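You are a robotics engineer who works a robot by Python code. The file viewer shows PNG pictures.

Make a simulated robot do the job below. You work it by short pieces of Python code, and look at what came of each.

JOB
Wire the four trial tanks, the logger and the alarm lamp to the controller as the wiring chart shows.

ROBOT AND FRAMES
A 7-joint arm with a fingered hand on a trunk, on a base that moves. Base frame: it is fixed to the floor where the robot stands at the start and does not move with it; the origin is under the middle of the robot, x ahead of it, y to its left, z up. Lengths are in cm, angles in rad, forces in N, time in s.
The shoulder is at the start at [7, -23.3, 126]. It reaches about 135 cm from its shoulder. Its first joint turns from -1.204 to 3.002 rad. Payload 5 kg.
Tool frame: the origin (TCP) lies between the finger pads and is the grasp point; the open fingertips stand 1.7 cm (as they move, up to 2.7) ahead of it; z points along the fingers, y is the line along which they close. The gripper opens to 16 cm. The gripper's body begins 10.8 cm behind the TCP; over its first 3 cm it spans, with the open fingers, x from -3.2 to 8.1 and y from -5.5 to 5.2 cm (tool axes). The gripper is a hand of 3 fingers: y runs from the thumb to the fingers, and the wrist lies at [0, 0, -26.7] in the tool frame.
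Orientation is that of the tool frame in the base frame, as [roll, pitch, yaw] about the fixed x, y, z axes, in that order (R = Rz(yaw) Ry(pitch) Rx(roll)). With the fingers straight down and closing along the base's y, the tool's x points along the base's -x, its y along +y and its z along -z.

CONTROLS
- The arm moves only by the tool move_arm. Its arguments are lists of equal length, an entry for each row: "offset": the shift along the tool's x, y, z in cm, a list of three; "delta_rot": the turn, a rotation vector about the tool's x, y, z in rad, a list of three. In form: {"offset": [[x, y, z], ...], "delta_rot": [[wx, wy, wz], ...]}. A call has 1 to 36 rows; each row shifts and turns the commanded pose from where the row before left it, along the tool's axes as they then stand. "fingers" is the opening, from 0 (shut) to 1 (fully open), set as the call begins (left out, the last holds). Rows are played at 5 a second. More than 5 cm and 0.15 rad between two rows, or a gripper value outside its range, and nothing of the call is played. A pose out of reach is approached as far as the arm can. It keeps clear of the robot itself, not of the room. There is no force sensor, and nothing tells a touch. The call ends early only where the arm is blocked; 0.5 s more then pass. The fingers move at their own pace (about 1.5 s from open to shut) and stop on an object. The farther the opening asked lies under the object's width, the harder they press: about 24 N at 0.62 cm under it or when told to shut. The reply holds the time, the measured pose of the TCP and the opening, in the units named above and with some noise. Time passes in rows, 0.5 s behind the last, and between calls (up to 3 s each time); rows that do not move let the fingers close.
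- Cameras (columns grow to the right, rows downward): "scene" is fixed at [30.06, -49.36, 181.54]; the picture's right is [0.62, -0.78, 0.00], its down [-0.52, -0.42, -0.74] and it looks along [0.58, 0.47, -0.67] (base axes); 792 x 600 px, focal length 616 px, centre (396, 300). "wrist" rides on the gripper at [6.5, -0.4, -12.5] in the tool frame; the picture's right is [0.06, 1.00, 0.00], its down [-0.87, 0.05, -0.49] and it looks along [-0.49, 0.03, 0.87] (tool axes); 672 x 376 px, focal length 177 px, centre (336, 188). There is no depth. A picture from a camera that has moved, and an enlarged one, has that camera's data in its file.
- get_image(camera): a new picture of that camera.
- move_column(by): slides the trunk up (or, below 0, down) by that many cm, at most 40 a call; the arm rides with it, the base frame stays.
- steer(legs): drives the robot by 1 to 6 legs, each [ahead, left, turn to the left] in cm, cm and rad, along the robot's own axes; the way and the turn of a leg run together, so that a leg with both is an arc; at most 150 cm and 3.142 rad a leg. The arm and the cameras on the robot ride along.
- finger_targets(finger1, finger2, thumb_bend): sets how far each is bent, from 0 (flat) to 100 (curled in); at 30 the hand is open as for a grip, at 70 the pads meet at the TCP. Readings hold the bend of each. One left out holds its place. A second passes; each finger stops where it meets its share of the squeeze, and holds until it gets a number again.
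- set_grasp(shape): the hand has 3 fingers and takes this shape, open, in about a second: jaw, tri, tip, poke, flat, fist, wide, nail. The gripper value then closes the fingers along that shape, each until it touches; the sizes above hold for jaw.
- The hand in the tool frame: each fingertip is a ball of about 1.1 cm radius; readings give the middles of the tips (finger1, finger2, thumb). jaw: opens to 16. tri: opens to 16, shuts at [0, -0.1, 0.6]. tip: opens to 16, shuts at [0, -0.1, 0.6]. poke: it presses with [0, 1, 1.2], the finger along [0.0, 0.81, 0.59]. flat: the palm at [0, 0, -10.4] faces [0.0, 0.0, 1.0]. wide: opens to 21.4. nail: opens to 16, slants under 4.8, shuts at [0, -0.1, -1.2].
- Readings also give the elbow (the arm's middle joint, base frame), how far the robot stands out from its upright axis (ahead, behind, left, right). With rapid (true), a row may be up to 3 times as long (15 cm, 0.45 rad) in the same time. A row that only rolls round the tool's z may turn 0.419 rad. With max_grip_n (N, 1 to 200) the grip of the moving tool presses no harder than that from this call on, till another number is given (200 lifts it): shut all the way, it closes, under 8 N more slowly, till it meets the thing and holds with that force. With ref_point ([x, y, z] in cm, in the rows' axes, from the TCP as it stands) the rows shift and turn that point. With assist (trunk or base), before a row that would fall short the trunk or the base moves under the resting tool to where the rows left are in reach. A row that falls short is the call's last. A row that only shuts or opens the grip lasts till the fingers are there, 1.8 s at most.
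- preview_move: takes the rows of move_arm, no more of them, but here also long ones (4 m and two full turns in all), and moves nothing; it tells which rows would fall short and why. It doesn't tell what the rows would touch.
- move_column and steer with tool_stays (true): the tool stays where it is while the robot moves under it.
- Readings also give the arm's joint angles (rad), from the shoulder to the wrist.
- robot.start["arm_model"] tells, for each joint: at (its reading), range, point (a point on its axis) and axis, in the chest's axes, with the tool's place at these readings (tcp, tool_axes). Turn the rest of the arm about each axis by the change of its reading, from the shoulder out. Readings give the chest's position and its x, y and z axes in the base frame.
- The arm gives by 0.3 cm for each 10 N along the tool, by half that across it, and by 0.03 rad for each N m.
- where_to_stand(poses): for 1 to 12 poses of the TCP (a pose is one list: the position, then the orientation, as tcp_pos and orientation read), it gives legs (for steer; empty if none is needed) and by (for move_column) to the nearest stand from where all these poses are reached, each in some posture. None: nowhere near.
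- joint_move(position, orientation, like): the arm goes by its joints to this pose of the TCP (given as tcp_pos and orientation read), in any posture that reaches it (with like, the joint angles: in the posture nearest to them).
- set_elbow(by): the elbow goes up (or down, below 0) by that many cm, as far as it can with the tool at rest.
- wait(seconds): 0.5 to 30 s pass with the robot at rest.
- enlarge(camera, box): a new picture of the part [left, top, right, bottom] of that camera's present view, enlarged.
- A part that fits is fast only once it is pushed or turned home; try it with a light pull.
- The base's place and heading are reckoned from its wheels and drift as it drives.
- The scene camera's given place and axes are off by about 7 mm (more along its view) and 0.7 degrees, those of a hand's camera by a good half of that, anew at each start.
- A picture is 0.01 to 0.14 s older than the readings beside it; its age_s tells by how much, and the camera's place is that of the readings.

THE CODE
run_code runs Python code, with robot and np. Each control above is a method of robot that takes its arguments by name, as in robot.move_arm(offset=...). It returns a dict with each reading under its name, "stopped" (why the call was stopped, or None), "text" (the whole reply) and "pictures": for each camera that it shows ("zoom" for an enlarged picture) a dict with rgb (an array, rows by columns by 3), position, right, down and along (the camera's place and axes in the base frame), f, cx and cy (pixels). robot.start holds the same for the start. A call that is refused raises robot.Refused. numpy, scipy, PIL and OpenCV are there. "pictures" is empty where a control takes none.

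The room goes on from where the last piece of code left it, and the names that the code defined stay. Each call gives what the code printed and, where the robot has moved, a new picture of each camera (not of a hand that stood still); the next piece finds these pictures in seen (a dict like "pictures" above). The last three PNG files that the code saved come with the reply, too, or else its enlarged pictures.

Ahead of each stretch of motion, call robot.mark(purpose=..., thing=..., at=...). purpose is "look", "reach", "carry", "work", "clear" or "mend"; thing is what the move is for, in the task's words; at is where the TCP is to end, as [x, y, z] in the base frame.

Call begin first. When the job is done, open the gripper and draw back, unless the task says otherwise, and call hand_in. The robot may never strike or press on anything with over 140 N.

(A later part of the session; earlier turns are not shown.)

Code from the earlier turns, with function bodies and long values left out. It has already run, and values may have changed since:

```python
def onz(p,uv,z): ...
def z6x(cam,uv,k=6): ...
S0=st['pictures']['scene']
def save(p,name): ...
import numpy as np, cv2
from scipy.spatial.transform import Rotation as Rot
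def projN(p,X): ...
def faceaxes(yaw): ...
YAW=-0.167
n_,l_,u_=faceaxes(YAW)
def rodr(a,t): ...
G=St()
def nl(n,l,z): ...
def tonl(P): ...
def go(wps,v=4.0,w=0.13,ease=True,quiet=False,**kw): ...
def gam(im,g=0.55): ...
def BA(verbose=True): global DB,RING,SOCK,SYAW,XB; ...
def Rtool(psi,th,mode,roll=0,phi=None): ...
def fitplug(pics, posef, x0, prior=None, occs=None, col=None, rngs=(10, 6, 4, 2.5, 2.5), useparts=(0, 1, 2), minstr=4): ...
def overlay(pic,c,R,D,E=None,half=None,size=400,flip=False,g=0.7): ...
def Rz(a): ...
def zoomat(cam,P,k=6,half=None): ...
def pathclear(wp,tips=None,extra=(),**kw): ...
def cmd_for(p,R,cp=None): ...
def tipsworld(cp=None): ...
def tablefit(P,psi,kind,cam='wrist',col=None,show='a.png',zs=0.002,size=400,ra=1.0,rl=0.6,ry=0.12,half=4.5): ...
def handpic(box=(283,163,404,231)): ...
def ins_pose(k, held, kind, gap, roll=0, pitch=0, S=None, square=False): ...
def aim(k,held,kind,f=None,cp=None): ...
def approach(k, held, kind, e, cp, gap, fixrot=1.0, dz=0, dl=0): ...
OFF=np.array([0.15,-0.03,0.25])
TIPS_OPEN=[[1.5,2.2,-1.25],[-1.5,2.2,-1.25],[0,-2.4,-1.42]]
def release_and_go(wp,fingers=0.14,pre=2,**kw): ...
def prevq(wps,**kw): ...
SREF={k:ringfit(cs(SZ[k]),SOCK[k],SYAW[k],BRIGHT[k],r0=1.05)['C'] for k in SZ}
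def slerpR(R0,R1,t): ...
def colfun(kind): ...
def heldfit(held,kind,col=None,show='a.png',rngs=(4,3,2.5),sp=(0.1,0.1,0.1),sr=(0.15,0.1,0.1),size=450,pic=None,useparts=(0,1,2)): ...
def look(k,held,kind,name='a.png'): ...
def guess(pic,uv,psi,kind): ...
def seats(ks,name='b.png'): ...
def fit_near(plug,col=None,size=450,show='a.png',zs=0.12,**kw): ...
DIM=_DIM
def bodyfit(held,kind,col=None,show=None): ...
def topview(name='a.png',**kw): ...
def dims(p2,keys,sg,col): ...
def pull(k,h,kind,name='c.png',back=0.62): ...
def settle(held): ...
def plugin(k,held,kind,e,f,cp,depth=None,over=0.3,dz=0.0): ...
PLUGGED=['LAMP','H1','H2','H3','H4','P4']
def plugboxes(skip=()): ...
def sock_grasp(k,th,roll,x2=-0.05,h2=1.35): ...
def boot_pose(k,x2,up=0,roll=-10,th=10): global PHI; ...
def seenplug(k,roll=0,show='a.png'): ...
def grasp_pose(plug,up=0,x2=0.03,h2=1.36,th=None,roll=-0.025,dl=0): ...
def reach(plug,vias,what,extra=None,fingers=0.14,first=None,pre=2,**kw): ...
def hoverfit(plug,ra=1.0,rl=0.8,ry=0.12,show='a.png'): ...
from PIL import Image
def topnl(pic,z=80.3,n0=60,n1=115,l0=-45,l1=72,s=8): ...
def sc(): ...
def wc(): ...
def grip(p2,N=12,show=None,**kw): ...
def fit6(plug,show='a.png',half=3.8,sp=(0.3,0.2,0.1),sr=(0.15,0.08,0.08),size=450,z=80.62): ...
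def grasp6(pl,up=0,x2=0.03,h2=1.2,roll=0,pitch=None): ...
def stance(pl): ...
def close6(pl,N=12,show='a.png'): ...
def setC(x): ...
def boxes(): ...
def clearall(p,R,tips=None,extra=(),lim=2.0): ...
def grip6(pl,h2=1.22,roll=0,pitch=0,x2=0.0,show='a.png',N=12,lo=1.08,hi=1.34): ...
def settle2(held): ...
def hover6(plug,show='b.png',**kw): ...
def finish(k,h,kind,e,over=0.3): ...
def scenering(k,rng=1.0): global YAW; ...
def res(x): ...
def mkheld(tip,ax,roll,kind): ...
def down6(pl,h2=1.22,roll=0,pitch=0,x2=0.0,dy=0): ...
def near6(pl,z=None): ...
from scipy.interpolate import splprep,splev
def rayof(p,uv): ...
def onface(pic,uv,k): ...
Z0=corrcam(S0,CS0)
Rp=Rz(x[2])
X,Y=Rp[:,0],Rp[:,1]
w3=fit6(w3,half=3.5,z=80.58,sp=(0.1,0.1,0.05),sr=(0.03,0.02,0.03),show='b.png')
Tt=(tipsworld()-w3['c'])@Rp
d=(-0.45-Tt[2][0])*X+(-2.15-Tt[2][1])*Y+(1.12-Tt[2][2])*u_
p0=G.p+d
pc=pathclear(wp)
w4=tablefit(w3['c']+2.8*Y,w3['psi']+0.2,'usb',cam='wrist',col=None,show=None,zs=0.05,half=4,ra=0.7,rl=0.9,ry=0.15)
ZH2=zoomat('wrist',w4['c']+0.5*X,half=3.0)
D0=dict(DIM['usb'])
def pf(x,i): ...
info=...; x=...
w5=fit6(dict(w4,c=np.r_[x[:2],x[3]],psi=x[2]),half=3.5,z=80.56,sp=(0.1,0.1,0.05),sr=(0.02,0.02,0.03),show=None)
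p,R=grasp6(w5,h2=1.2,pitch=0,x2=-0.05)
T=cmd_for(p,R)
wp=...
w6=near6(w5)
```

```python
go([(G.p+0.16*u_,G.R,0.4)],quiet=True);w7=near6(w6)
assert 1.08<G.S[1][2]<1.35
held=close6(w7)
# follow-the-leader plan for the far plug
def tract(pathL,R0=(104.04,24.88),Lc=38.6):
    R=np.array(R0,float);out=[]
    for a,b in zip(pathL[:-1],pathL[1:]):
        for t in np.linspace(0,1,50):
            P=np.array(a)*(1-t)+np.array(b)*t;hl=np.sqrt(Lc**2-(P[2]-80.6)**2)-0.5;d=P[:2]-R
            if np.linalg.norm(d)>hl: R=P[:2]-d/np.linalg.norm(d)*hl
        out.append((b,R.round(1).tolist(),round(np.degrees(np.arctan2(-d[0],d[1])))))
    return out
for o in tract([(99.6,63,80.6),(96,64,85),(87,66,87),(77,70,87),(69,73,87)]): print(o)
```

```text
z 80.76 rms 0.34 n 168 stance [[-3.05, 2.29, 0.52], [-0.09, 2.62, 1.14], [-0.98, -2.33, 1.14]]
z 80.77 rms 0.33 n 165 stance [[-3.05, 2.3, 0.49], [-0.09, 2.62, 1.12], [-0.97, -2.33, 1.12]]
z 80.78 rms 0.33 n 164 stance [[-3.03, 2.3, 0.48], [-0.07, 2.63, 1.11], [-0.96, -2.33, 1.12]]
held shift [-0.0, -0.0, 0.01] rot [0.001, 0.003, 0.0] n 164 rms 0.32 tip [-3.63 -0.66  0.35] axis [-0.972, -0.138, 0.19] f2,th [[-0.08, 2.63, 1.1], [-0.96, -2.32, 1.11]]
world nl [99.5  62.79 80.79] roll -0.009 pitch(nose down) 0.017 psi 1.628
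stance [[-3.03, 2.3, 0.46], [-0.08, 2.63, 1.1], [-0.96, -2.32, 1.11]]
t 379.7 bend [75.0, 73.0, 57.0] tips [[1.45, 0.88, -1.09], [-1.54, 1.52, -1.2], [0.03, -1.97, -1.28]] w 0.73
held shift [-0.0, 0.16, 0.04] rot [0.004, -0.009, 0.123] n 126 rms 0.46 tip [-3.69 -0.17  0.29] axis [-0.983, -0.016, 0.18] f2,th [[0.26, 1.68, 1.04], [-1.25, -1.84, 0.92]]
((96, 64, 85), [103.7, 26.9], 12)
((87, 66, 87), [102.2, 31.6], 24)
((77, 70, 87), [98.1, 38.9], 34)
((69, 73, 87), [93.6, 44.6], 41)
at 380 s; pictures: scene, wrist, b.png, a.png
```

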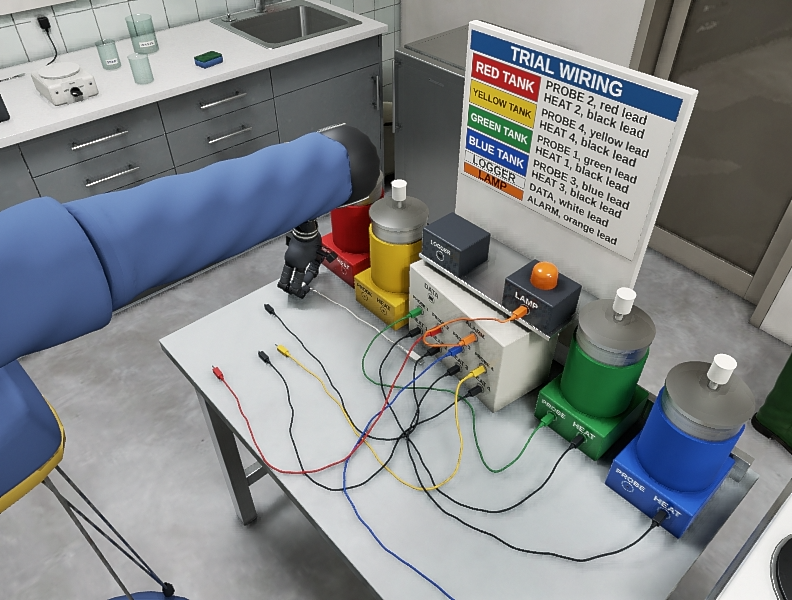

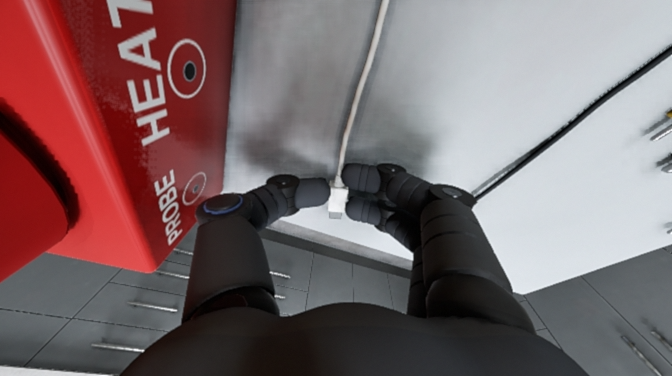

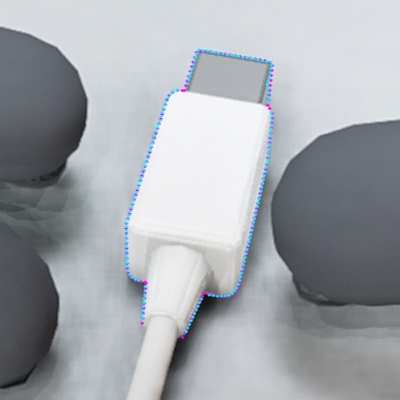

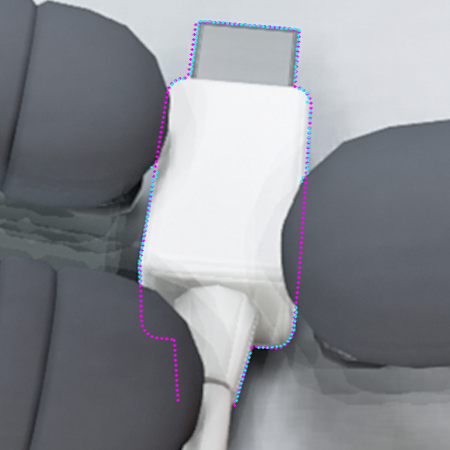

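```python
R0=G.R.copy();Rq=Rz(0.2)@R0
wp=[(G.p+2.0*u_,R0,1.3),(nl(95.5,63.5,85.3),slerpR(R0,Rq,0.3),2.5),(nl(87,65.3,87),slerpR(R0,Rq,0.7),3),(nl(77.5,69.3,87),Rq,3),(nl(71,71.7,87),Rq,2.5)]
pc=pathclear(wp,extra=plugboxes());print(pc);assert pc[0]>0.5 and prevq(wp)
robot.mark(purpose='carry',thing='white lead: draw it out from under the black cords',at=list(wp[-1][0]))
go(wp)
held=heldfit(held,'usb',show='a.png',size=400);save(topnl(sc(),n0=62,n1=112,l0=10,l1=76,s=11),'b.png')
```

```text
(1.6, 'R', [0.0, -6.2, -5.0])
t 383.2 stop None tcp [81.71 58.71 87.25] nl [70.81 71.48 87.25] err [-0.22 -0.19  0.25] rerr [0.001, 0.002, 0.004] w 0.43 bend [74.0, 73.0, 59.0] 
  tips [[1.52, 1.04, -1.05], [-1.5, 1.34, -0.97], [-0.02, -1.69, -1.26]] q [1.501, -0.075, -2.004, 1.637, -0.979, -0.08, -0.276] elb [86.78, 14.27, 140.71]
held shift [0.17, 0.02, -0.37] rot [-0.187, 0.021, -0.02] n 92 rms 0.29 tip [-3.78 -0.2   0.73] axis [-0.979, -0.038, 0.199] f2,th [[0.04, 1.23, 1.43], [-1.36, -1.81, 0.92]]
at 383 s; pictures: scene, wrist, a.png, b.png
```

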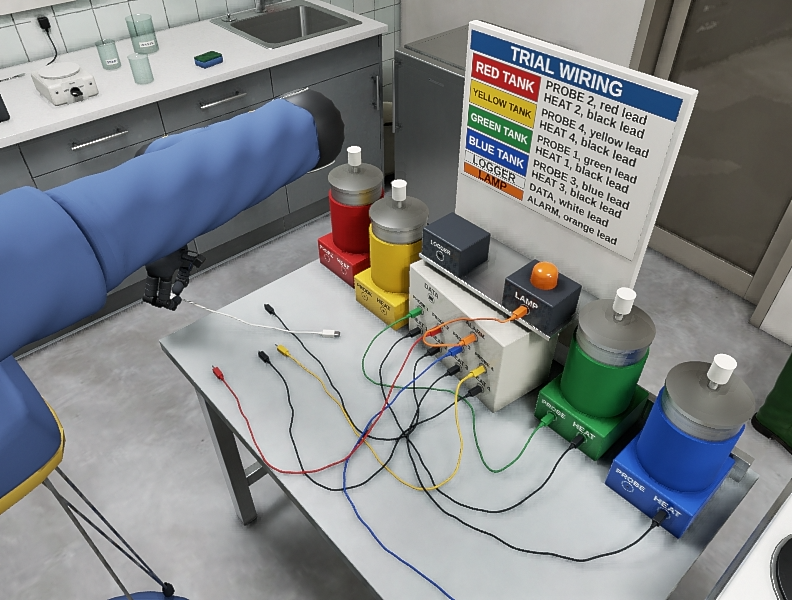

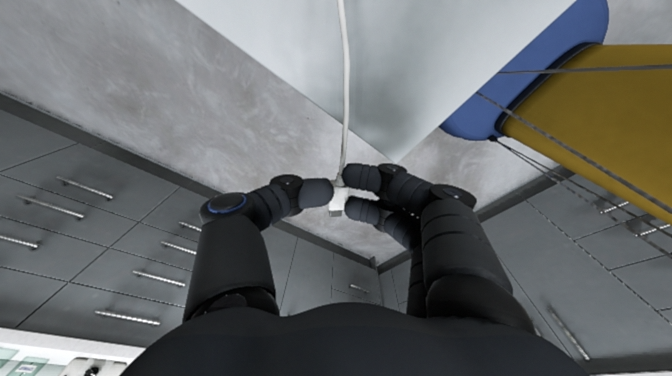

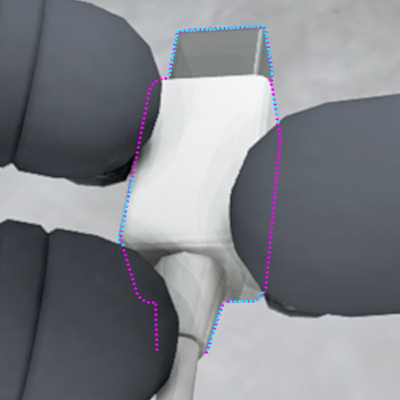

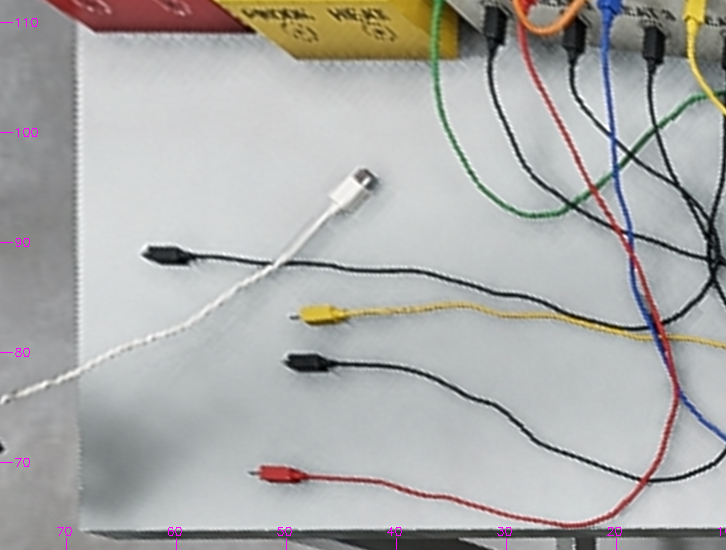

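```python
print(clearall(*ins_pose('DATA',held,'usb',-1.3,square=True),TIPS_OPEN,extra=plugboxes(),lim=3))
p,R=ins_pose('DATA',held,'usb',1.8,square=True);R0=G.R.copy()
wp=[(nl(69.5,57,93),slerpR(R0,R,0.2)),(nl(75.5,41,97),slerpR(R0,R,0.55)),(nl(88,29,98),slerpR(R0,R,0.9)),(p-OFF+nl(-2.8,1.0,0.8),R,3),(p-OFF,R,1.5)]
pc=pathclear(wp,extra=plugboxes());print(pc);assert pc[0]>0.8 and prevq(wp)
robot.mark(purpose='carry',thing='white lead to DATA',at=list(p))
go(wp)
held=heldfit(held,'usb',show='a.png',size=500);e,f,cp=aim('DATA',held,'usb')
def usbrot(k,h,cp): 
    B=np.column_stack(faceaxes(SYAW[k]));return Rot.from_matrix(B.T@cp[1]@h[1]).as_rotvec()
print('roll,pitch,yaw',usbrot('DATA',held,cp))
save(gam(handpic((283,168,404,236))['rgb'],0.7)[::-1,::-1],'b.png')
```

```text
{'shelf': (2.57, [-1.5, 6.6, -4.7]), 'log': (2.97, [-1.5, 6.6, -4.7]), 'C': (0.15, [-1.5, 2.2, -1.2])}
(3.37, 'C', [-1.5, 1.3, -1.0])
t 388.6 stop None tcp [105.17   8.09  95.72] nl [102.36  25.46  95.72] err [ 0.03 -0.02  0.03] rerr [0.005, 0.002, -0.001] w 0.43 bend [74.0, 73.0, 59.0] 
  tips [[1.52, 1.04, -1.05], [-1.5, 1.34, -0.97], [-0.02, -1.69, -1.26]] q [1.564, 0.754, -1.901, 1.785, -1.025, -0.227, 1.258] elb [74.5, -29.63, 144.95]
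held shift [-0.07, -0.01, 0.09] rot [-0.009, 0.013, 0.004] n 92 rms 0.41 tip [-3.72 -0.19  0.66] axis [-0.976, -0.035, 0.213] f2,th [[0.1, 1.23, 1.35], [-1.3, -1.8, 0.8]]
DATA ring n 90 rms 0.002 ell [-0.001, 0.001] seen-map [ 0.12 -0.02  0.01] | socket-tip (gap,left,up) [2.12 0.01 0.14] axis [1.0, 0.002, -0.016]
roll,pitch,yaw [-0.01  0.02  0.  ]
at 389 s; pictures: scene, wrist, a.png, b.png
```

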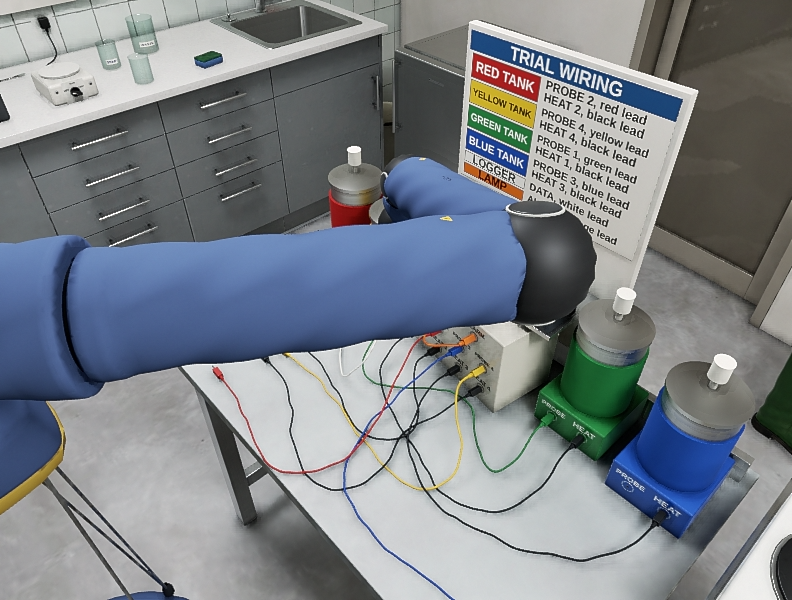

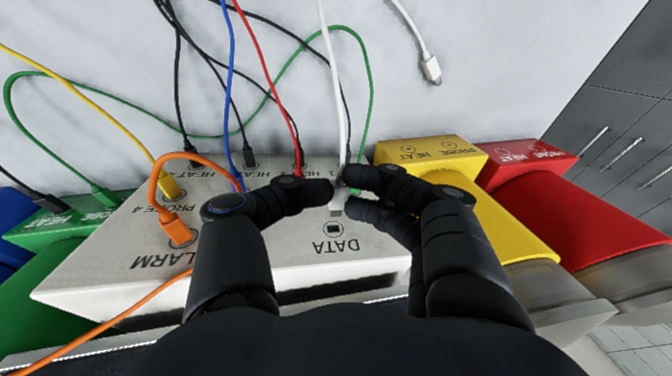

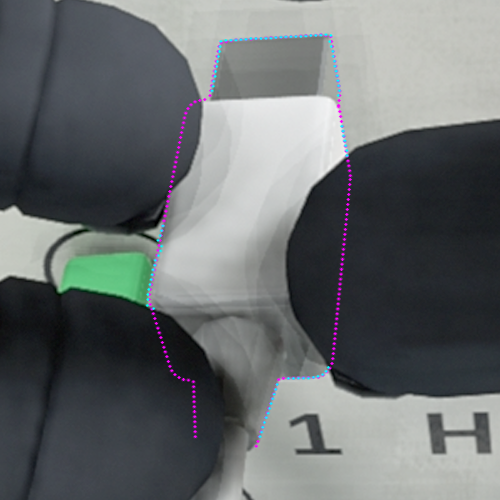

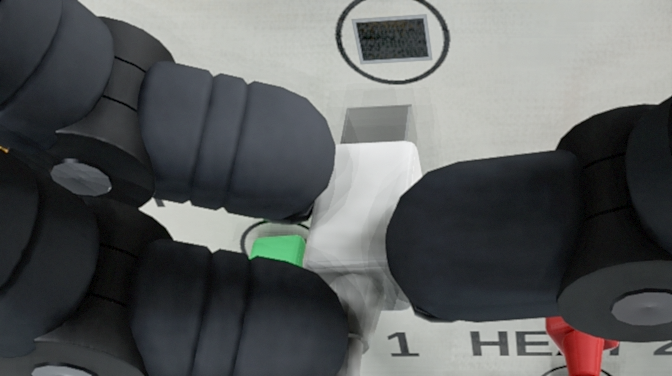

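```python
T=approach('DATA',held,'usb',e,cp,0.35,1.0)
robot.mark(purpose='work',thing='plug into DATA',at=list(T[0]))
go([(T[0],T[1],0.6)],w=0.03)
held=heldfit(held,'usb',show='a.png',size=500,sp=(0.05,0.05,0.05),sr=(0.04,0.02,0.03));e,f,cp=aim('DATA',held,'usb');print(usbrot('DATA',held,cp))
save(gam(handpic((305,180,375,225))['rgb'],0.7)[::-1,::-1],'b.png')
```

```text
t 389.9 stop None tcp [106.92   7.55  95.89] nl [104.18  25.22  95.89] err [ 0.08 -0.06  0.13] rerr [0.002, 0.002, 0.002] w 0.43 bend [74.0, 73.0, 59.0] 
  tips [[1.52, 1.04, -1.05], [-1.5, 1.34, -0.97], [-0.02, -1.69, -1.26]] q [1.562, 0.749, -1.897, 1.754, -1.019, -0.227, 1.23] elb [74.59, -28.79, 144.87]
held shift [-0.02, -0.01, 0.02] rot [-0.005, -0.005, -0.002] n 91 rms 0.43 tip [-3.71 -0.19  0.62] axis [-0.978, -0.036, 0.208] f2,th [[0.12, 1.23, 1.33], [-1.28, -1.8, 0.77]]
DATA ring n 68 rms 0.003 ell [] seen-map [ 0.11 -0.06 -0.05] | socket-tip (gap,left,up) [ 0.34  0.07 -0.14] axis [1.0, 0.002, 0.006]
[-0.01 -0.01  0.  ]
at 390 s; pictures: scene, wrist, a.png, b.png
```

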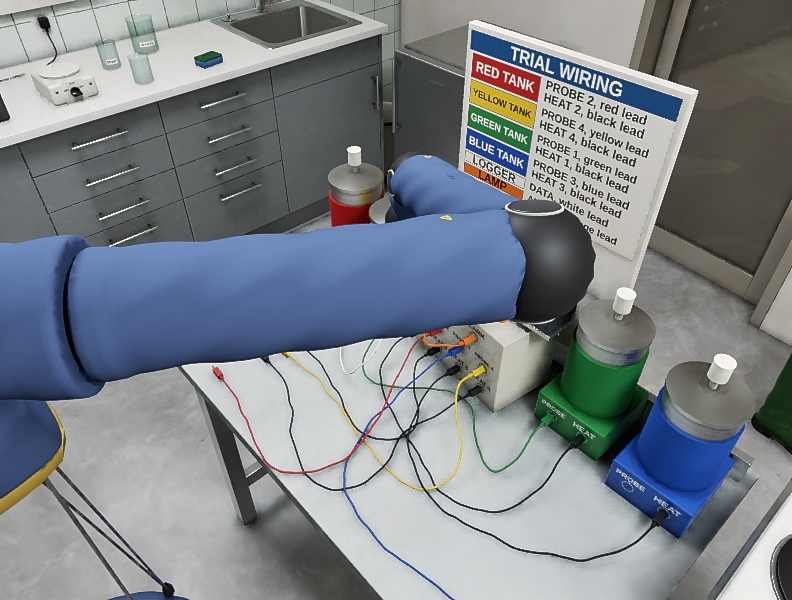

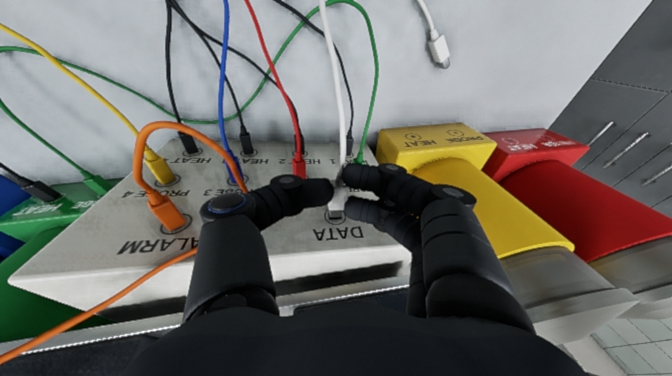

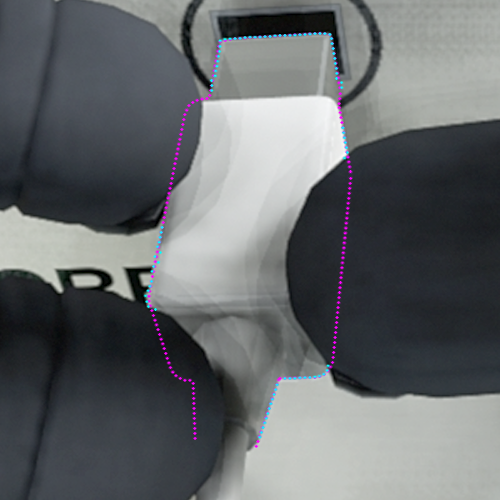

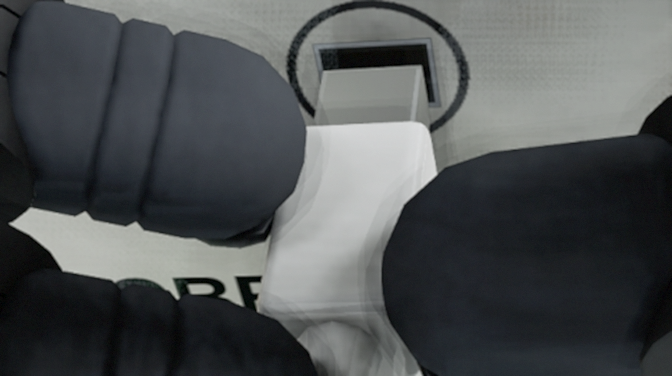

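```python
T1=approach('DATA',held,'usb',e,cp,0.12,0.5,0.03);T2=approach('DATA',held,'usb',e,cp,-0.5,0.5,0.03)
go([(T1[0],T1[1],0.2),(T2[0],T2[1],0.25)],w=0.03)
h,e,f,cp=look('DATA',held,'usb','b.png');print('slip',(held[0]-h[0])@held[1][:,0],usbrot('DATA',h,cp))
save(gam(handpic((305,180,375,225))['rgb'],0.7)[::-1,::-1],'a.png')
```

```text
t 391.5 stop None tcp [107.71   7.35  95.7 ] nl [104.99  25.15  95.7 ] err [ 0.05 -0.09  0.03] rerr [0.002, -0.001, 0.003] w 0.43 bend [74.0, 73.0, 59.0] 
  tips [[1.52, 1.04, -1.05], [-1.5, 1.34, -0.97], [-0.02, -1.69, -1.26]] q [1.559, 0.742, -1.894, 1.731, -1.016, -0.222, 1.216] elb [75.01, -28.63, 145.21]
held shift [0.01, -0.01, -0.0] rot [0.016, -0.0, -0.001] n 45 rms 0.49 tip [-3.72 -0.21  0.62] axis [-0.978, -0.037, 0.207] f2,th [[0.11, 1.27, 1.32], [-1.28, -1.78, 0.81]]
DATA ring n 53 rms 0.005 ell [] seen-map [ 0.14  0.03 -0.02] | socket-tip (gap,left,up) [-0.44  0.    0.02] axis [1.0, 0.002, 0.007]
slip -0.009701137283490905 [ 0.   -0.01  0.  ]
at 391 s; pictures: scene, wrist, b.png, a.png
```

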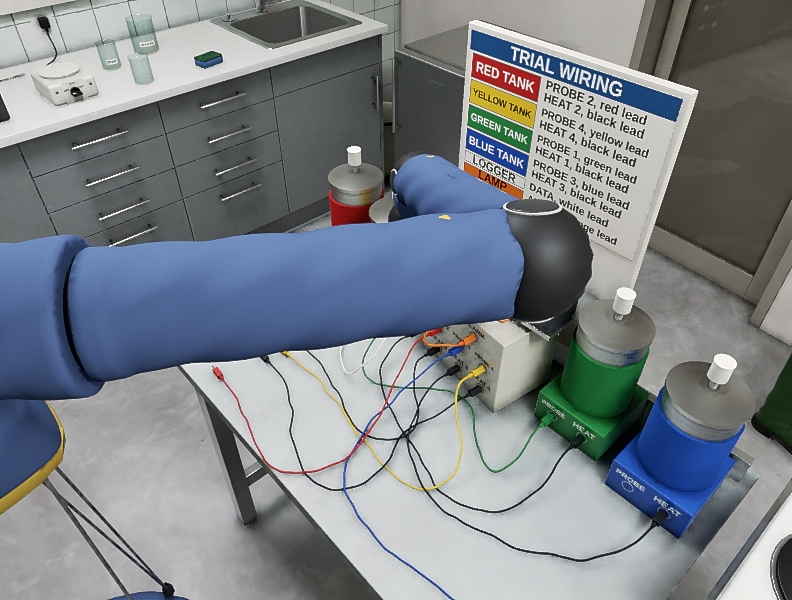

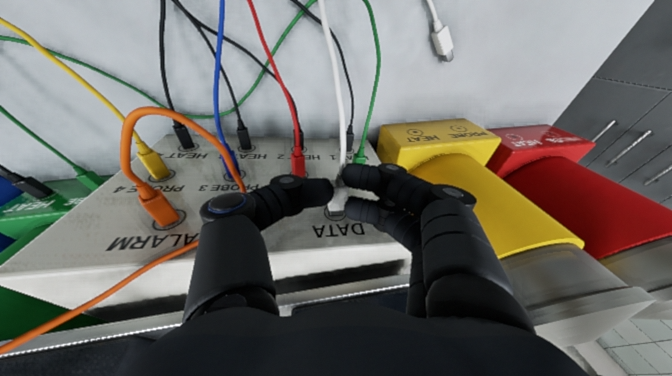

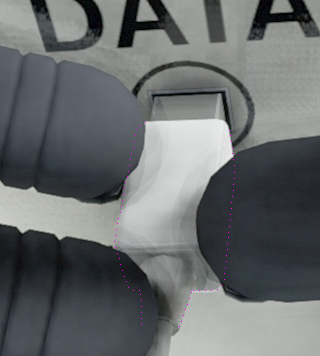

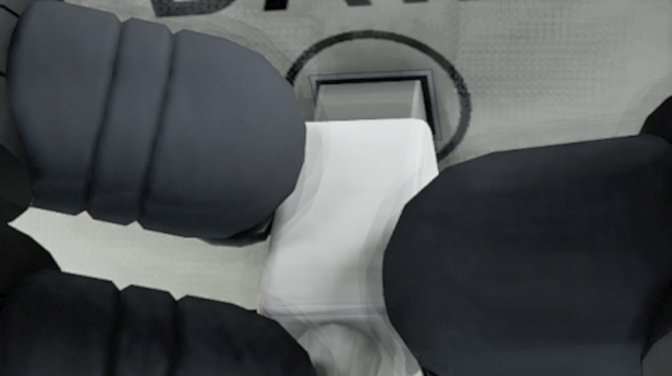

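```python
h,g=finish('DATA',h,'usb',e,over=0.33)
```

```text
t 393.1 stop None tcp [108.48   7.17  95.88] nl [105.78  25.1   95.88] err [-0.29  0.06  0.2 ] rerr [0.002, 0.001, 0.003] w 0.37 bend [74.0, 73.0, 59.0] 
  tips [[1.52, 1.04, -1.05], [-1.5, 1.34, -0.97], [-0.02, -1.69, -1.26]] q [1.557, 0.737, -1.89, 1.707, -1.018, -0.208, 1.203] elb [75.0, -28.48, 144.64]
held shift [-0.1, 0.0, 0.0] rot [-0.043, -0.001, -0.006] n 43 rms 0.33 tip [-3.62 -0.22  0.59] axis [-0.978, -0.043, 0.204] f2,th [[0.2, 1.21, 1.36], [-1.17, -1.82, 0.73]]
DATA ring n 17 rms 0.022 ell [] seen-map [ 0.96 -0.06 -1.1 ] | socket-tip (gap,left,up) [-0.36  0.04 -1.18] axis [1.0, -0.005, 0.007]
  GAP -0.28
t 394.7 stop None tcp [108.39   7.2   95.83] nl [105.69  25.12  95.83] err [ 0.21 -0.09  0.15] rerr [0.003, -0.002, 0.003] w 0.37 bend [74.0, 73.0, 59.0] 
  tips [[1.52, 1.04, -1.05], [-1.5, 1.34, -0.97], [-0.02, -1.69, -1.26]] q [1.559, 0.74, -1.888, 1.717, -1.019, -0.215, 1.208] elb [75.12, -28.6, 144.83]
held shift [-0.08, -0.05, -0.0] rot [0.021, 0.0, 0.0] n 44 rms 0.44 tip [-3.69 -0.27  0.6 ] axis [-0.978, -0.043, 0.205] f2,th [[0.13, 1.28, 1.34], [-1.25, -1.76, 0.77]]
DATA ring n 34 rms 0.004 ell [] seen-map [ 0.03 -0.06 -0.06] | socket-tip (gap,left,up) [-1.09  0.03 -0.17] axis [1.0, -0.005, 0.009]
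  GAP 0.01
at 395 s; pictures: scene, wrist, c.png
```

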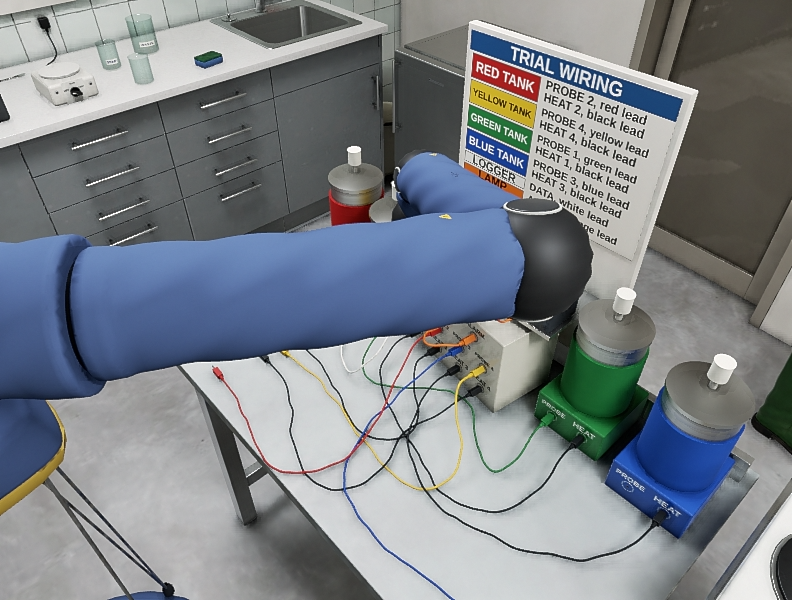

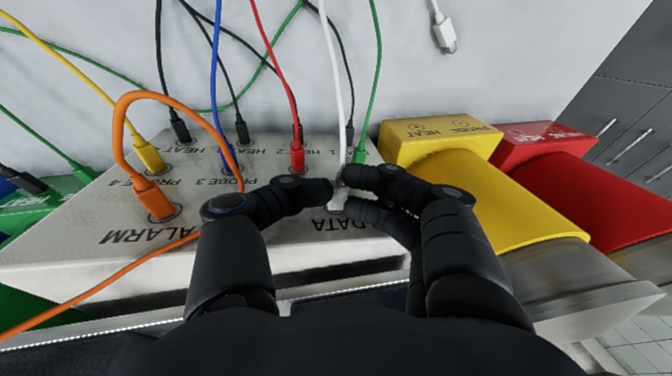

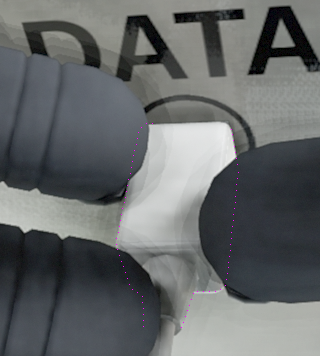

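```python
PLUGGED.append('DATA');G.last='DATA'
Wn=wc();P=onz(Wn,(443,33),80.6);A=onz(Wn,(437,14),80.6);B=onz(Wn,(450,50),80.6);ps=np.arctan2(*(B-A)[[1,0]]);print(tonl(P),ps-YAW)
wr=tablefit(P,ps,'usb',col=None,zs=0.1,half=4,show=None,ry=0.2)
wr=fit6(wr,half=4,z=80.6,sp=(0.3,0.3,0.1),sr=(0.15,0.1,0.1),show='a.png',size=500)
save(topnl(Wn,n0=80,n1=112,l0=20,l1=60,s=16),'b.png')
print(clearall(*grasp6(wr),TIPS_OPEN,extra=plugboxes(),lim=5))
```

```text
[96.27 40.43 80.6 ] 0.74565343909264
plug [101.82, 24.018, 0.566, 80.753] nl [96.41 40.61 80.75] n 149 rms 0.59 sdz 0.05
held shift [-0.25, 0.01, 0.12] rot [0.238, 0.071, 0.04] n 137 rms 0.45 tip [12.53 13.95 15.44] axis [-0.59, 0.739, 0.325] f2,th [[-3.72, -13.33, 20.18], [-6.92, -14.27, 19.64]]
world nl [96.22 40.55 80.72] roll 0.240 pitch(nose down) 0.065 psi 0.614
{'Y': (4.74, [0.0, -6.4, -5.0])}
at 395 s; pictures: a.png, b.png
```

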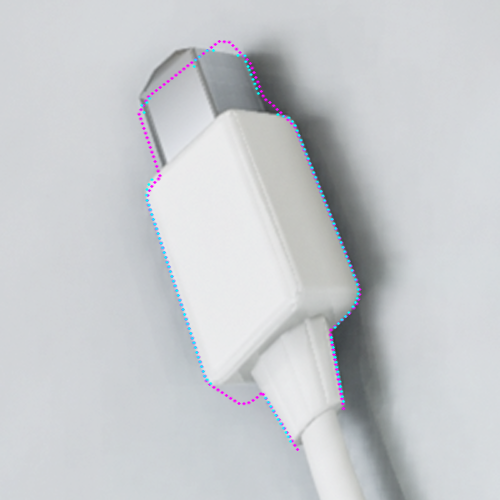

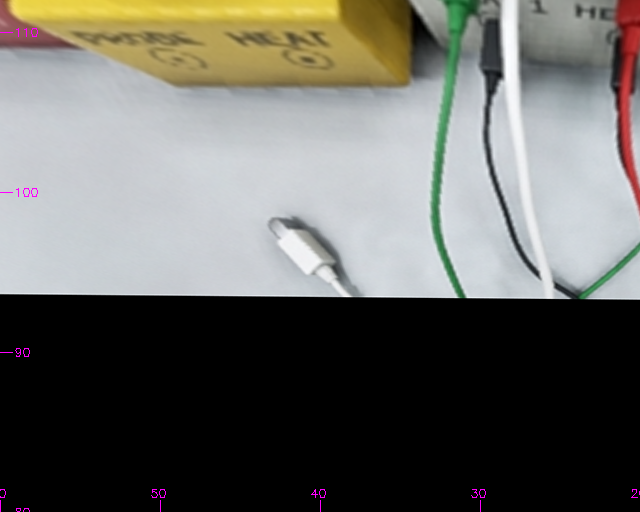

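```python
import io,contextlib
out=[]
for ro in (-1.57,-1.2,-0.8,-0.4,0.5,0.9,1.25):
    with contextlib.redirect_stdout(io.StringIO()):
        q=fit6(dict(wr,R=Rz(0.6)@rodr([1,0,0],ro)),half=4,z=80.78,sp=(0.3,0.3,0.1),sr=(0.15,0.1,0.1),show='b.png',size=380)
    out.append((G.info['rms'],G.info['n'],q,np.array(Image.open('b.png'))));print(ro,G.info['n'],'%.2f'%G.info['rms'],tonl(q['c']),Rot.from_matrix(q['R']).as_euler('xyz').round(2))
out.sort(key=lambda x:x[0]/x[1]);save(np.hstack([o[3] for o in out[:3]]),'b.png');wr=out[0][2]
```

```text
-1.57 180 0.34 [96.24 40.41 80.98] [-1.58  0.02  0.59]
-1.2 180 0.34 [96.24 40.41 80.98] [-1.58  0.01  0.59]
-0.8 138 0.47 [96.09 40.93 79.96] [-0.6  -0.02  0.58]
-0.4 146 0.51 [96.3  40.59 80.81] [-0.69 -0.14  0.52]
0.5 143 0.50 [96.24 40.49 80.89] [0.59 0.01 0.6 ]
0.9 146 0.50 [96.25 40.54 80.82] [ 0.6  -0.03  0.58]
1.25 180 0.34 [96.24 40.44 80.92] [1.55 0.01 0.59]
at 395 s; pictures: b.png
```

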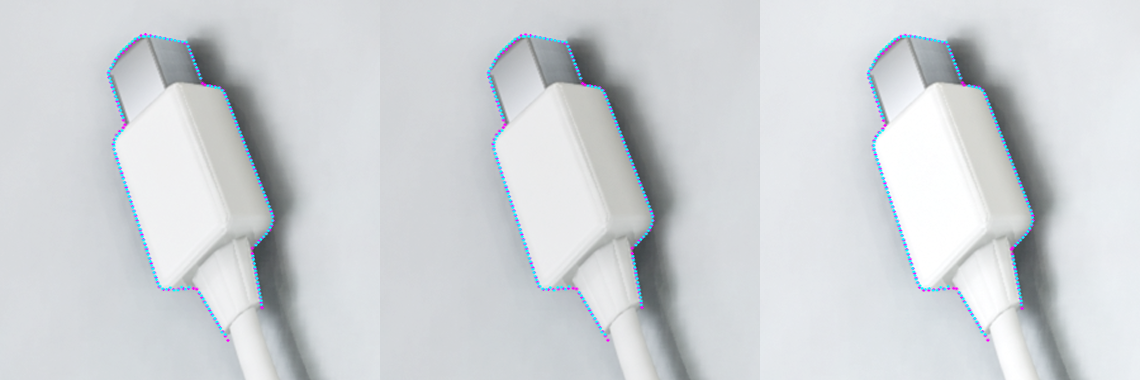

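```python
def holo(pts):
    tck,_=splprep(np.array(pts,float).T,s=0);Q=np.array(splev(np.linspace(0,1,300),tck)).T;T=np.diff(Q,axis=0);Ln=np.linalg.norm(T,axis=1);T/=Ln[:,None]
    up=np.array([0,0,1.]);up-=T[0]*(up@T[0])
    for a,b in zip(T[:-1],T[1:]): up=Rot.from_rotvec(np.cross(a,b)).apply(up)
    left=np.cross([0,0,1.],T[-1]);left/=np.linalg.norm(left)
    return Ln.sum().round(1),np.degrees(np.arctan2(up@left,up[2])).round()
print('length, tilt of the old top toward the plug\'s left',holo([(105,25.1,96),(104,25.2,96),(97,26,94),(90,27.5,88.5),(87,31,83.5),(89,34.5,81.2),(92.5,37,80.8),(94.3,38.6,80.8)]))
print(holo([(105,25.1,96),(104,25.2,96),(97,26,93.5),(91,27,87),(87.5,29,82),(87.5,33,80.5),(92.5,37,80.8),(94.3,38.6,80.8)]))
save(gam(robot.enlarge(camera='scene',box=[300,320,420,411])['pictures']['zoom']['rgb'],0.9),'a.png')
a=S0['rgb'][235:275,415:468];save(cv2.resize(gam(a,0.6),None,fx=10,fy=10,interpolation=cv2.INTER_CUBIC),'b.png')
for r_ in (-0.3,-0.5):
    hh=mkheld([-3.7,-0.25,0.65],[-0.977,-0.05,0.21],r_+np.pi/2,'usb');P=ins_pose('LOG',hh,'usb',-1.3,square=True);print(r_,tonl(P[1][:,2]),{k:v[0] for k,v in clearall(*P,extra=plugboxes(),lim=2).items()})
```

```text
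length, tilt of the old top toward the plug's left (np.float64(36.0), np.float64(85.0))
(np.float64(37.5), np.float64(60.0))
-0.3 [ 0.21 -0.93 -0.29] {'Ycyl': -0.97, 'shelf': -0.05, 'log': 0.17, 'C': -0.81}
-0.5 [ 0.21 -0.86 -0.47] {'Ycyl': -0.62, 'shelf': -0.05, 'log': 0.17, 'C': 0.53}
at 395 s; pictures: a.png, b.png
```

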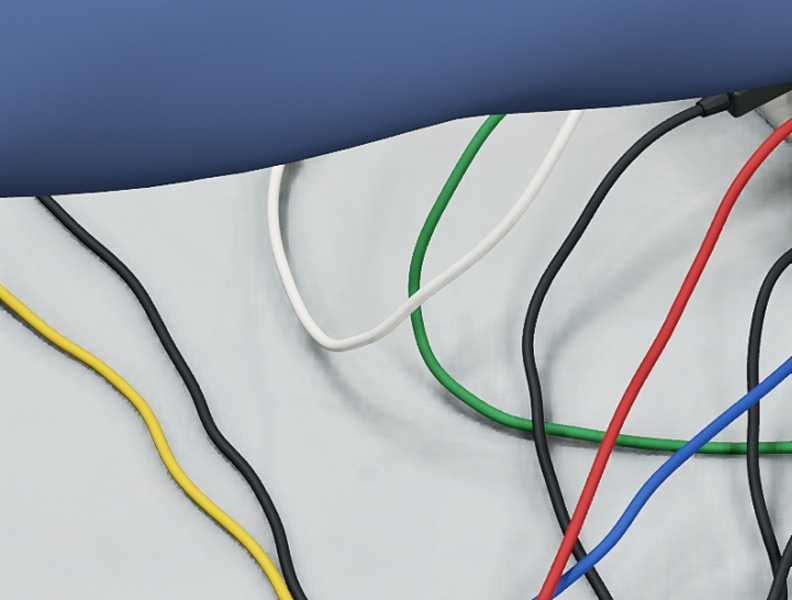

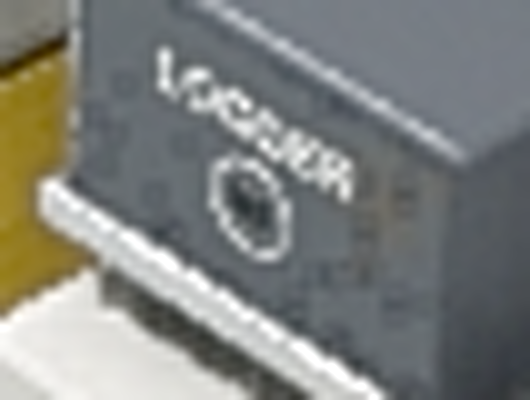

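```python
wr['psi']=0.59;Rp=Rz(wr['psi']);X,Y=Rp[:,0],Rp[:,1]
Rt=Rtool(wr['psi'],0.0,2,-0.04,phi=0.03);F2o=np.array([-1.52,2.35,-1.2])
def f2at(pl,y,z,x=0.1):   # tool position with the front fingertip at (x,y) of the plug and z over the table
    return np.r_[pl['c'][:2],pl['c'][2]-0.79+z]+Rz(pl['psi'])@[x,y,0]-Rt@F2o
wr['c'][2]=80.8;p=f2at(wr,2.15,1.42+3.0)
print((np.array(TIPS_OPEN)@Rt.T+p-wr['c'])@Rp)
wp=[(G.p+nl(-1.0,0.2,2.9),G.R,1.3),(nl(99,33,99.5),slerpR(G.R,Rt,0.4),3),(p+nl(0,0.3,5),slerpR(G.R,Rt,0.95),3.5),(p-OFF,Rt,2.0)]
pc=pathclear(wp,TIPS_OPEN,extra=plugboxes(['DATA']));print(pc);assert pc[0]>-0.1 and prevq(wp)
robot.mark(purpose='reach',thing='white lead, right plug',at=list(f2at(wr,2.15,1.42)))
release_and_go(wp,fingers=0.16)
wr=fit6(wr,half=3.8,z=80.78,sp=(0.3,0.3,0.1),sr=(0.15,0.08,0.1),show='a.png');stance(wr);seats(['DATA'],'c.png')
save(gam(z6x('scene',projN(Z0,SREF['LOG']))['rgb'],0.5)[200:400,296:496].repeat(2,0).repeat(2,1),'b.png')
```

```text
[[-2.92  2.09  3.68]
 [ 0.08  2.    3.69]
 [-1.56 -2.54  4.04]]
(0.32, 'C', [-1.5, 2.2, -1.2])
t 399.0 stop None tcp [100.24  22.9   83.38] nl [95.04 39.24 83.38] err [-0.1   0.02  0.31] rerr [-0.0, 0.005, 0.005] w 2.46 bend [69.0, 69.0, 54.0] 
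  tips [[1.45, 2.26, -1.15], [-1.58, 2.28, -1.2], [-0.02, -2.53, -1.26]] q [1.496, 0.356, -2.051, 1.566, -1.089, -0.101, 0.646] elb [84.85, -10.05, 140.79]
held shift [-0.08, -0.18, 0.09] rot [0.012, 0.006, -0.005] n 158 rms 0.35 tip [-4.27  0.31  2.25] axis [-1.0, 0.017, 0.007] f2,th [[-0.02, -3.35, 2.15], [-1.66, -3.59, -2.63]]
world nl [96.14 40.43 80.96] roll -1.571 pitch(nose down) 0.010 psi 0.583
stance [[-3.05, -3.28, 2.18], [-0.02, -3.35, 2.15], [-1.66, -3.59, -2.63]]
DATA gap 0.03 roll 0.01 pitch -0.010 yaw 0.009 n 67 rms 0.24
at 399 s; pictures: scene, wrist, a.png, c.png, b.png
```

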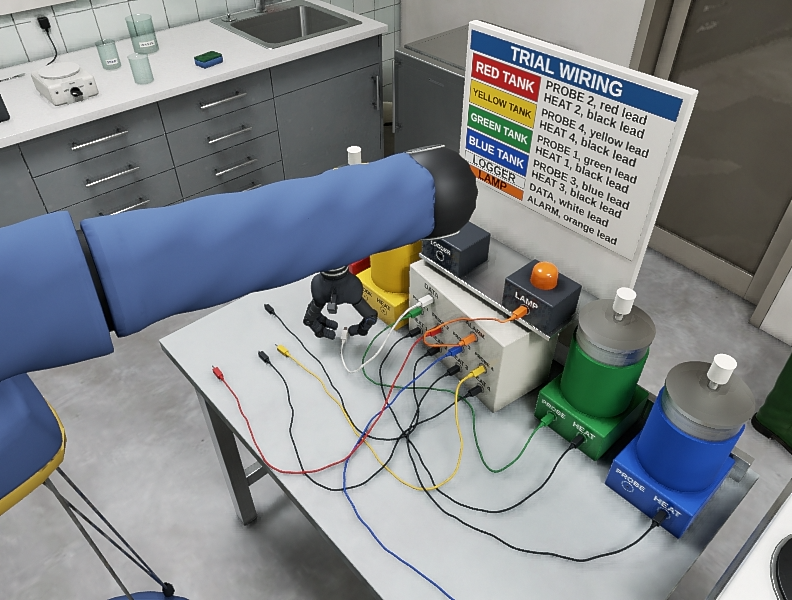

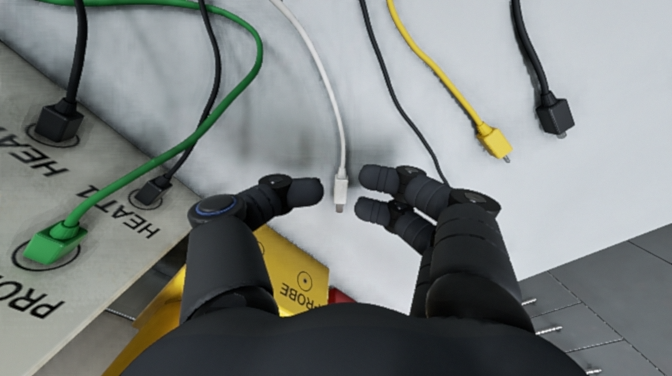

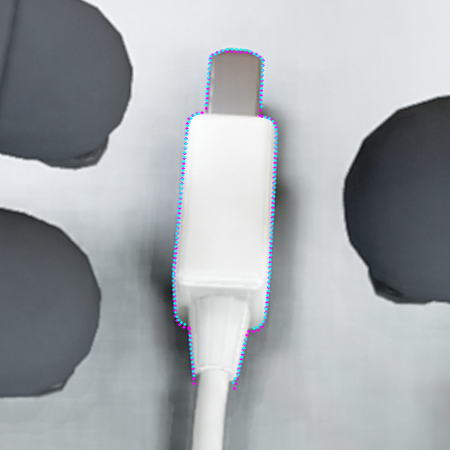

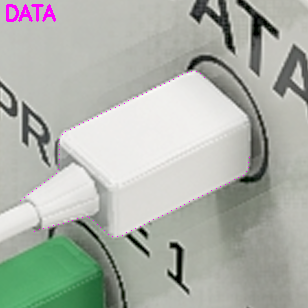

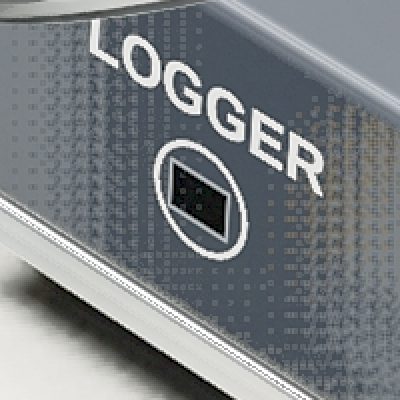

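```python
Rp=Rz(wr['psi']);X,Y=Rp[:,0],Rp[:,1]
go([(G.p-1.6*u_+0.08*X,G.R,1.1),(G.p-2.62*u_+0.1*X,G.R,0.6)])
for z0 in (80.7,80.85,81.0):
    q=fit6(wr,half=3.3,z=z0,sp=(0.2,0.2,0.1),sr=(0.05,0.03,0.05),show='a.png');print(((tipsworld()-q['c'])@Rz(q['psi'])).round(2).tolist())
```

```text
t 400.7 stop None tcp [100.42  22.88  80.6 ] nl [95.22 39.25 80.6 ] err [-0.01 -0.06  0.15] rerr [-0.0, 0.005, 0.005] w 2.46 bend [69.0, 69.0, 54.0] 
  tips [[1.45, 2.26, -1.15], [-1.58, 2.28, -1.2], [-0.02, -2.53, -1.26]] q [1.463, 0.346, -2.058, 1.529, -1.068, -0.115, 0.623] elb [84.64, -9.1, 138.99]
held shift [-0.08, -0.24, 0.02] rot [0.005, 0.0, -0.004] n 180 rms 0.38 tip [-4.17  0.27 -0.35] axis [-1.0, 0.019, 0.003] f2,th [[0.11, -0.76, 2.09], [-1.54, -1.01, -2.68]]
world nl [96.18 40.51 80.94] roll -1.565 pitch(nose down) 0.005 psi 0.583
[[-2.91, 2.12, 0.73], [0.12, 2.09, 0.77], [-1.53, -2.69, 1.01]]
held shift [0.02, -0.09, 0.02] rot [0.006, -0.0, -0.005] n 176 rms 0.37 tip [-4.16  0.27 -0.35] axis [-1.0, 0.019, 0.002] f2,th [[0.12, -0.75, 2.09], [-1.53, -1.01, -2.68]]
world nl [96.18 40.5  80.94] roll -1.565 pitch(nose down) 0.005 psi 0.583
[[-2.91, 2.12, 0.72], [0.12, 2.09, 0.77], [-1.53, -2.69, 1.0]]
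held shift [0.12, 0.06, 0.02] rot [0.006, -0.0, -0.003] n 175 rms 0.37 tip [-4.17  0.27 -0.35] axis [-1.0, 0.019, 0.004] f2,th [[0.11, -0.75, 2.09], [-1.54, -1.01, -2.68]]
world nl [96.19 40.51 80.94] roll -1.564 pitch(nose down) 0.007 psi 0.583
[[-2.91, 2.12, 0.72], [0.12, 2.09, 0.77], [-1.53, -2.69, 1.0]]
at 401 s; pictures: scene, wrist, a.png
```

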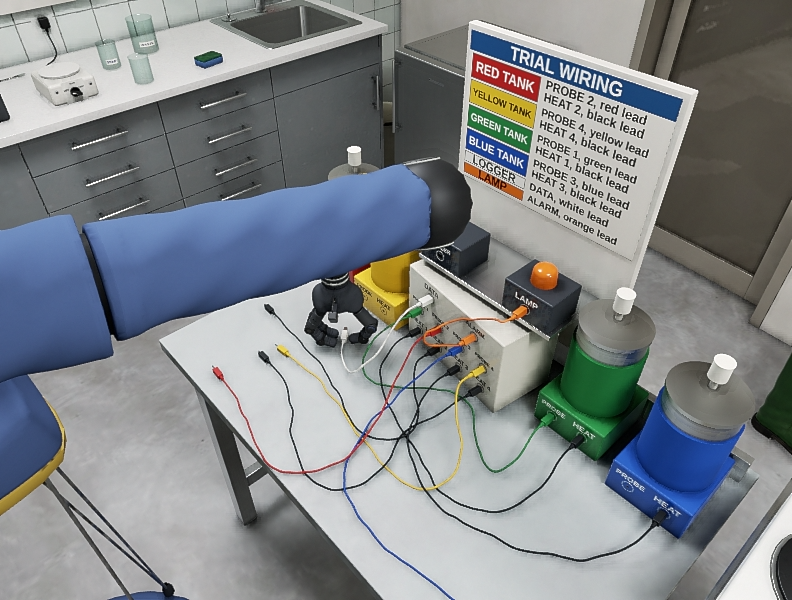

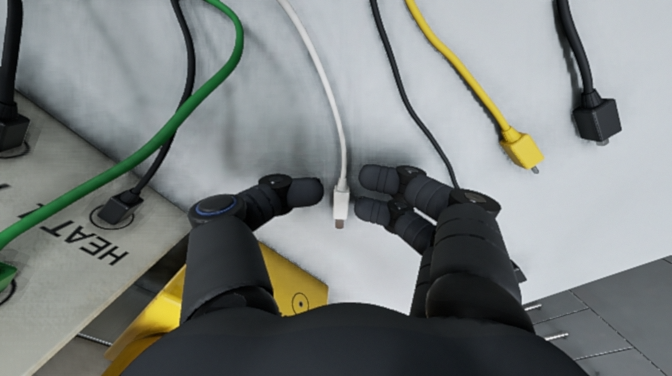

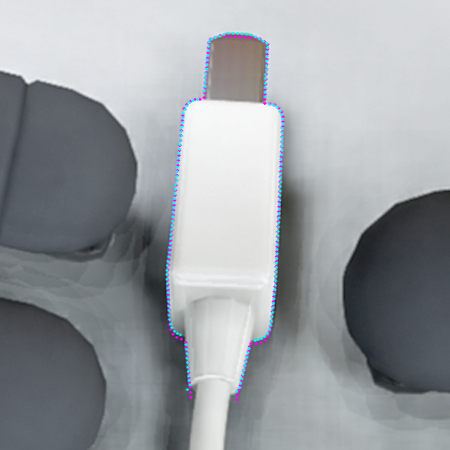

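```python
wr=q;p0=G.p.copy();wp=[(p0+dy*Y+dz*u_,G.R,0.35) for dy,dz in [(-0.32,-0.15),(-0.87,0.28),(-1.57,0.7),(-2.35,0.98),(-2.95,1.05)]]
print(pathclear(wp,extra=plugboxes()))
robot.mark(purpose='work',thing='white lead: tip its plug flat',at=list(wp[-1][0]))
go(wp)
save(gam(zoomat('wrist',wr['c']-1.2*Y,half=4)['rgb'],0.9)[::-1,::-1],'a.png');save(gam(zoomat('scene',wr['c']-1.2*Y,half=4)['rgb'],0.9),'b.png')
```

```text
(3.27, 'H1c', [0.0, -6.5, -5.0])
t 403.2 stop None tcp [102.14  20.28  81.61] nl [97.35 36.98 81.61] err [ 0.09 -0.19  0.11] rerr [-0.0, 0.005, 0.005] w 2.46 bend [69.0, 69.0, 54.0] 
  tips [[1.45, 2.26, -1.15], [-1.58, 2.28, -1.2], [-0.02, -2.53, -1.26]] q [1.473, 0.374, -2.063, 1.51, -1.061, -0.094, 0.579] elb [84.29, -10.56, 139.95]
at 403 s; pictures: scene, wrist, a.png, b.png
```

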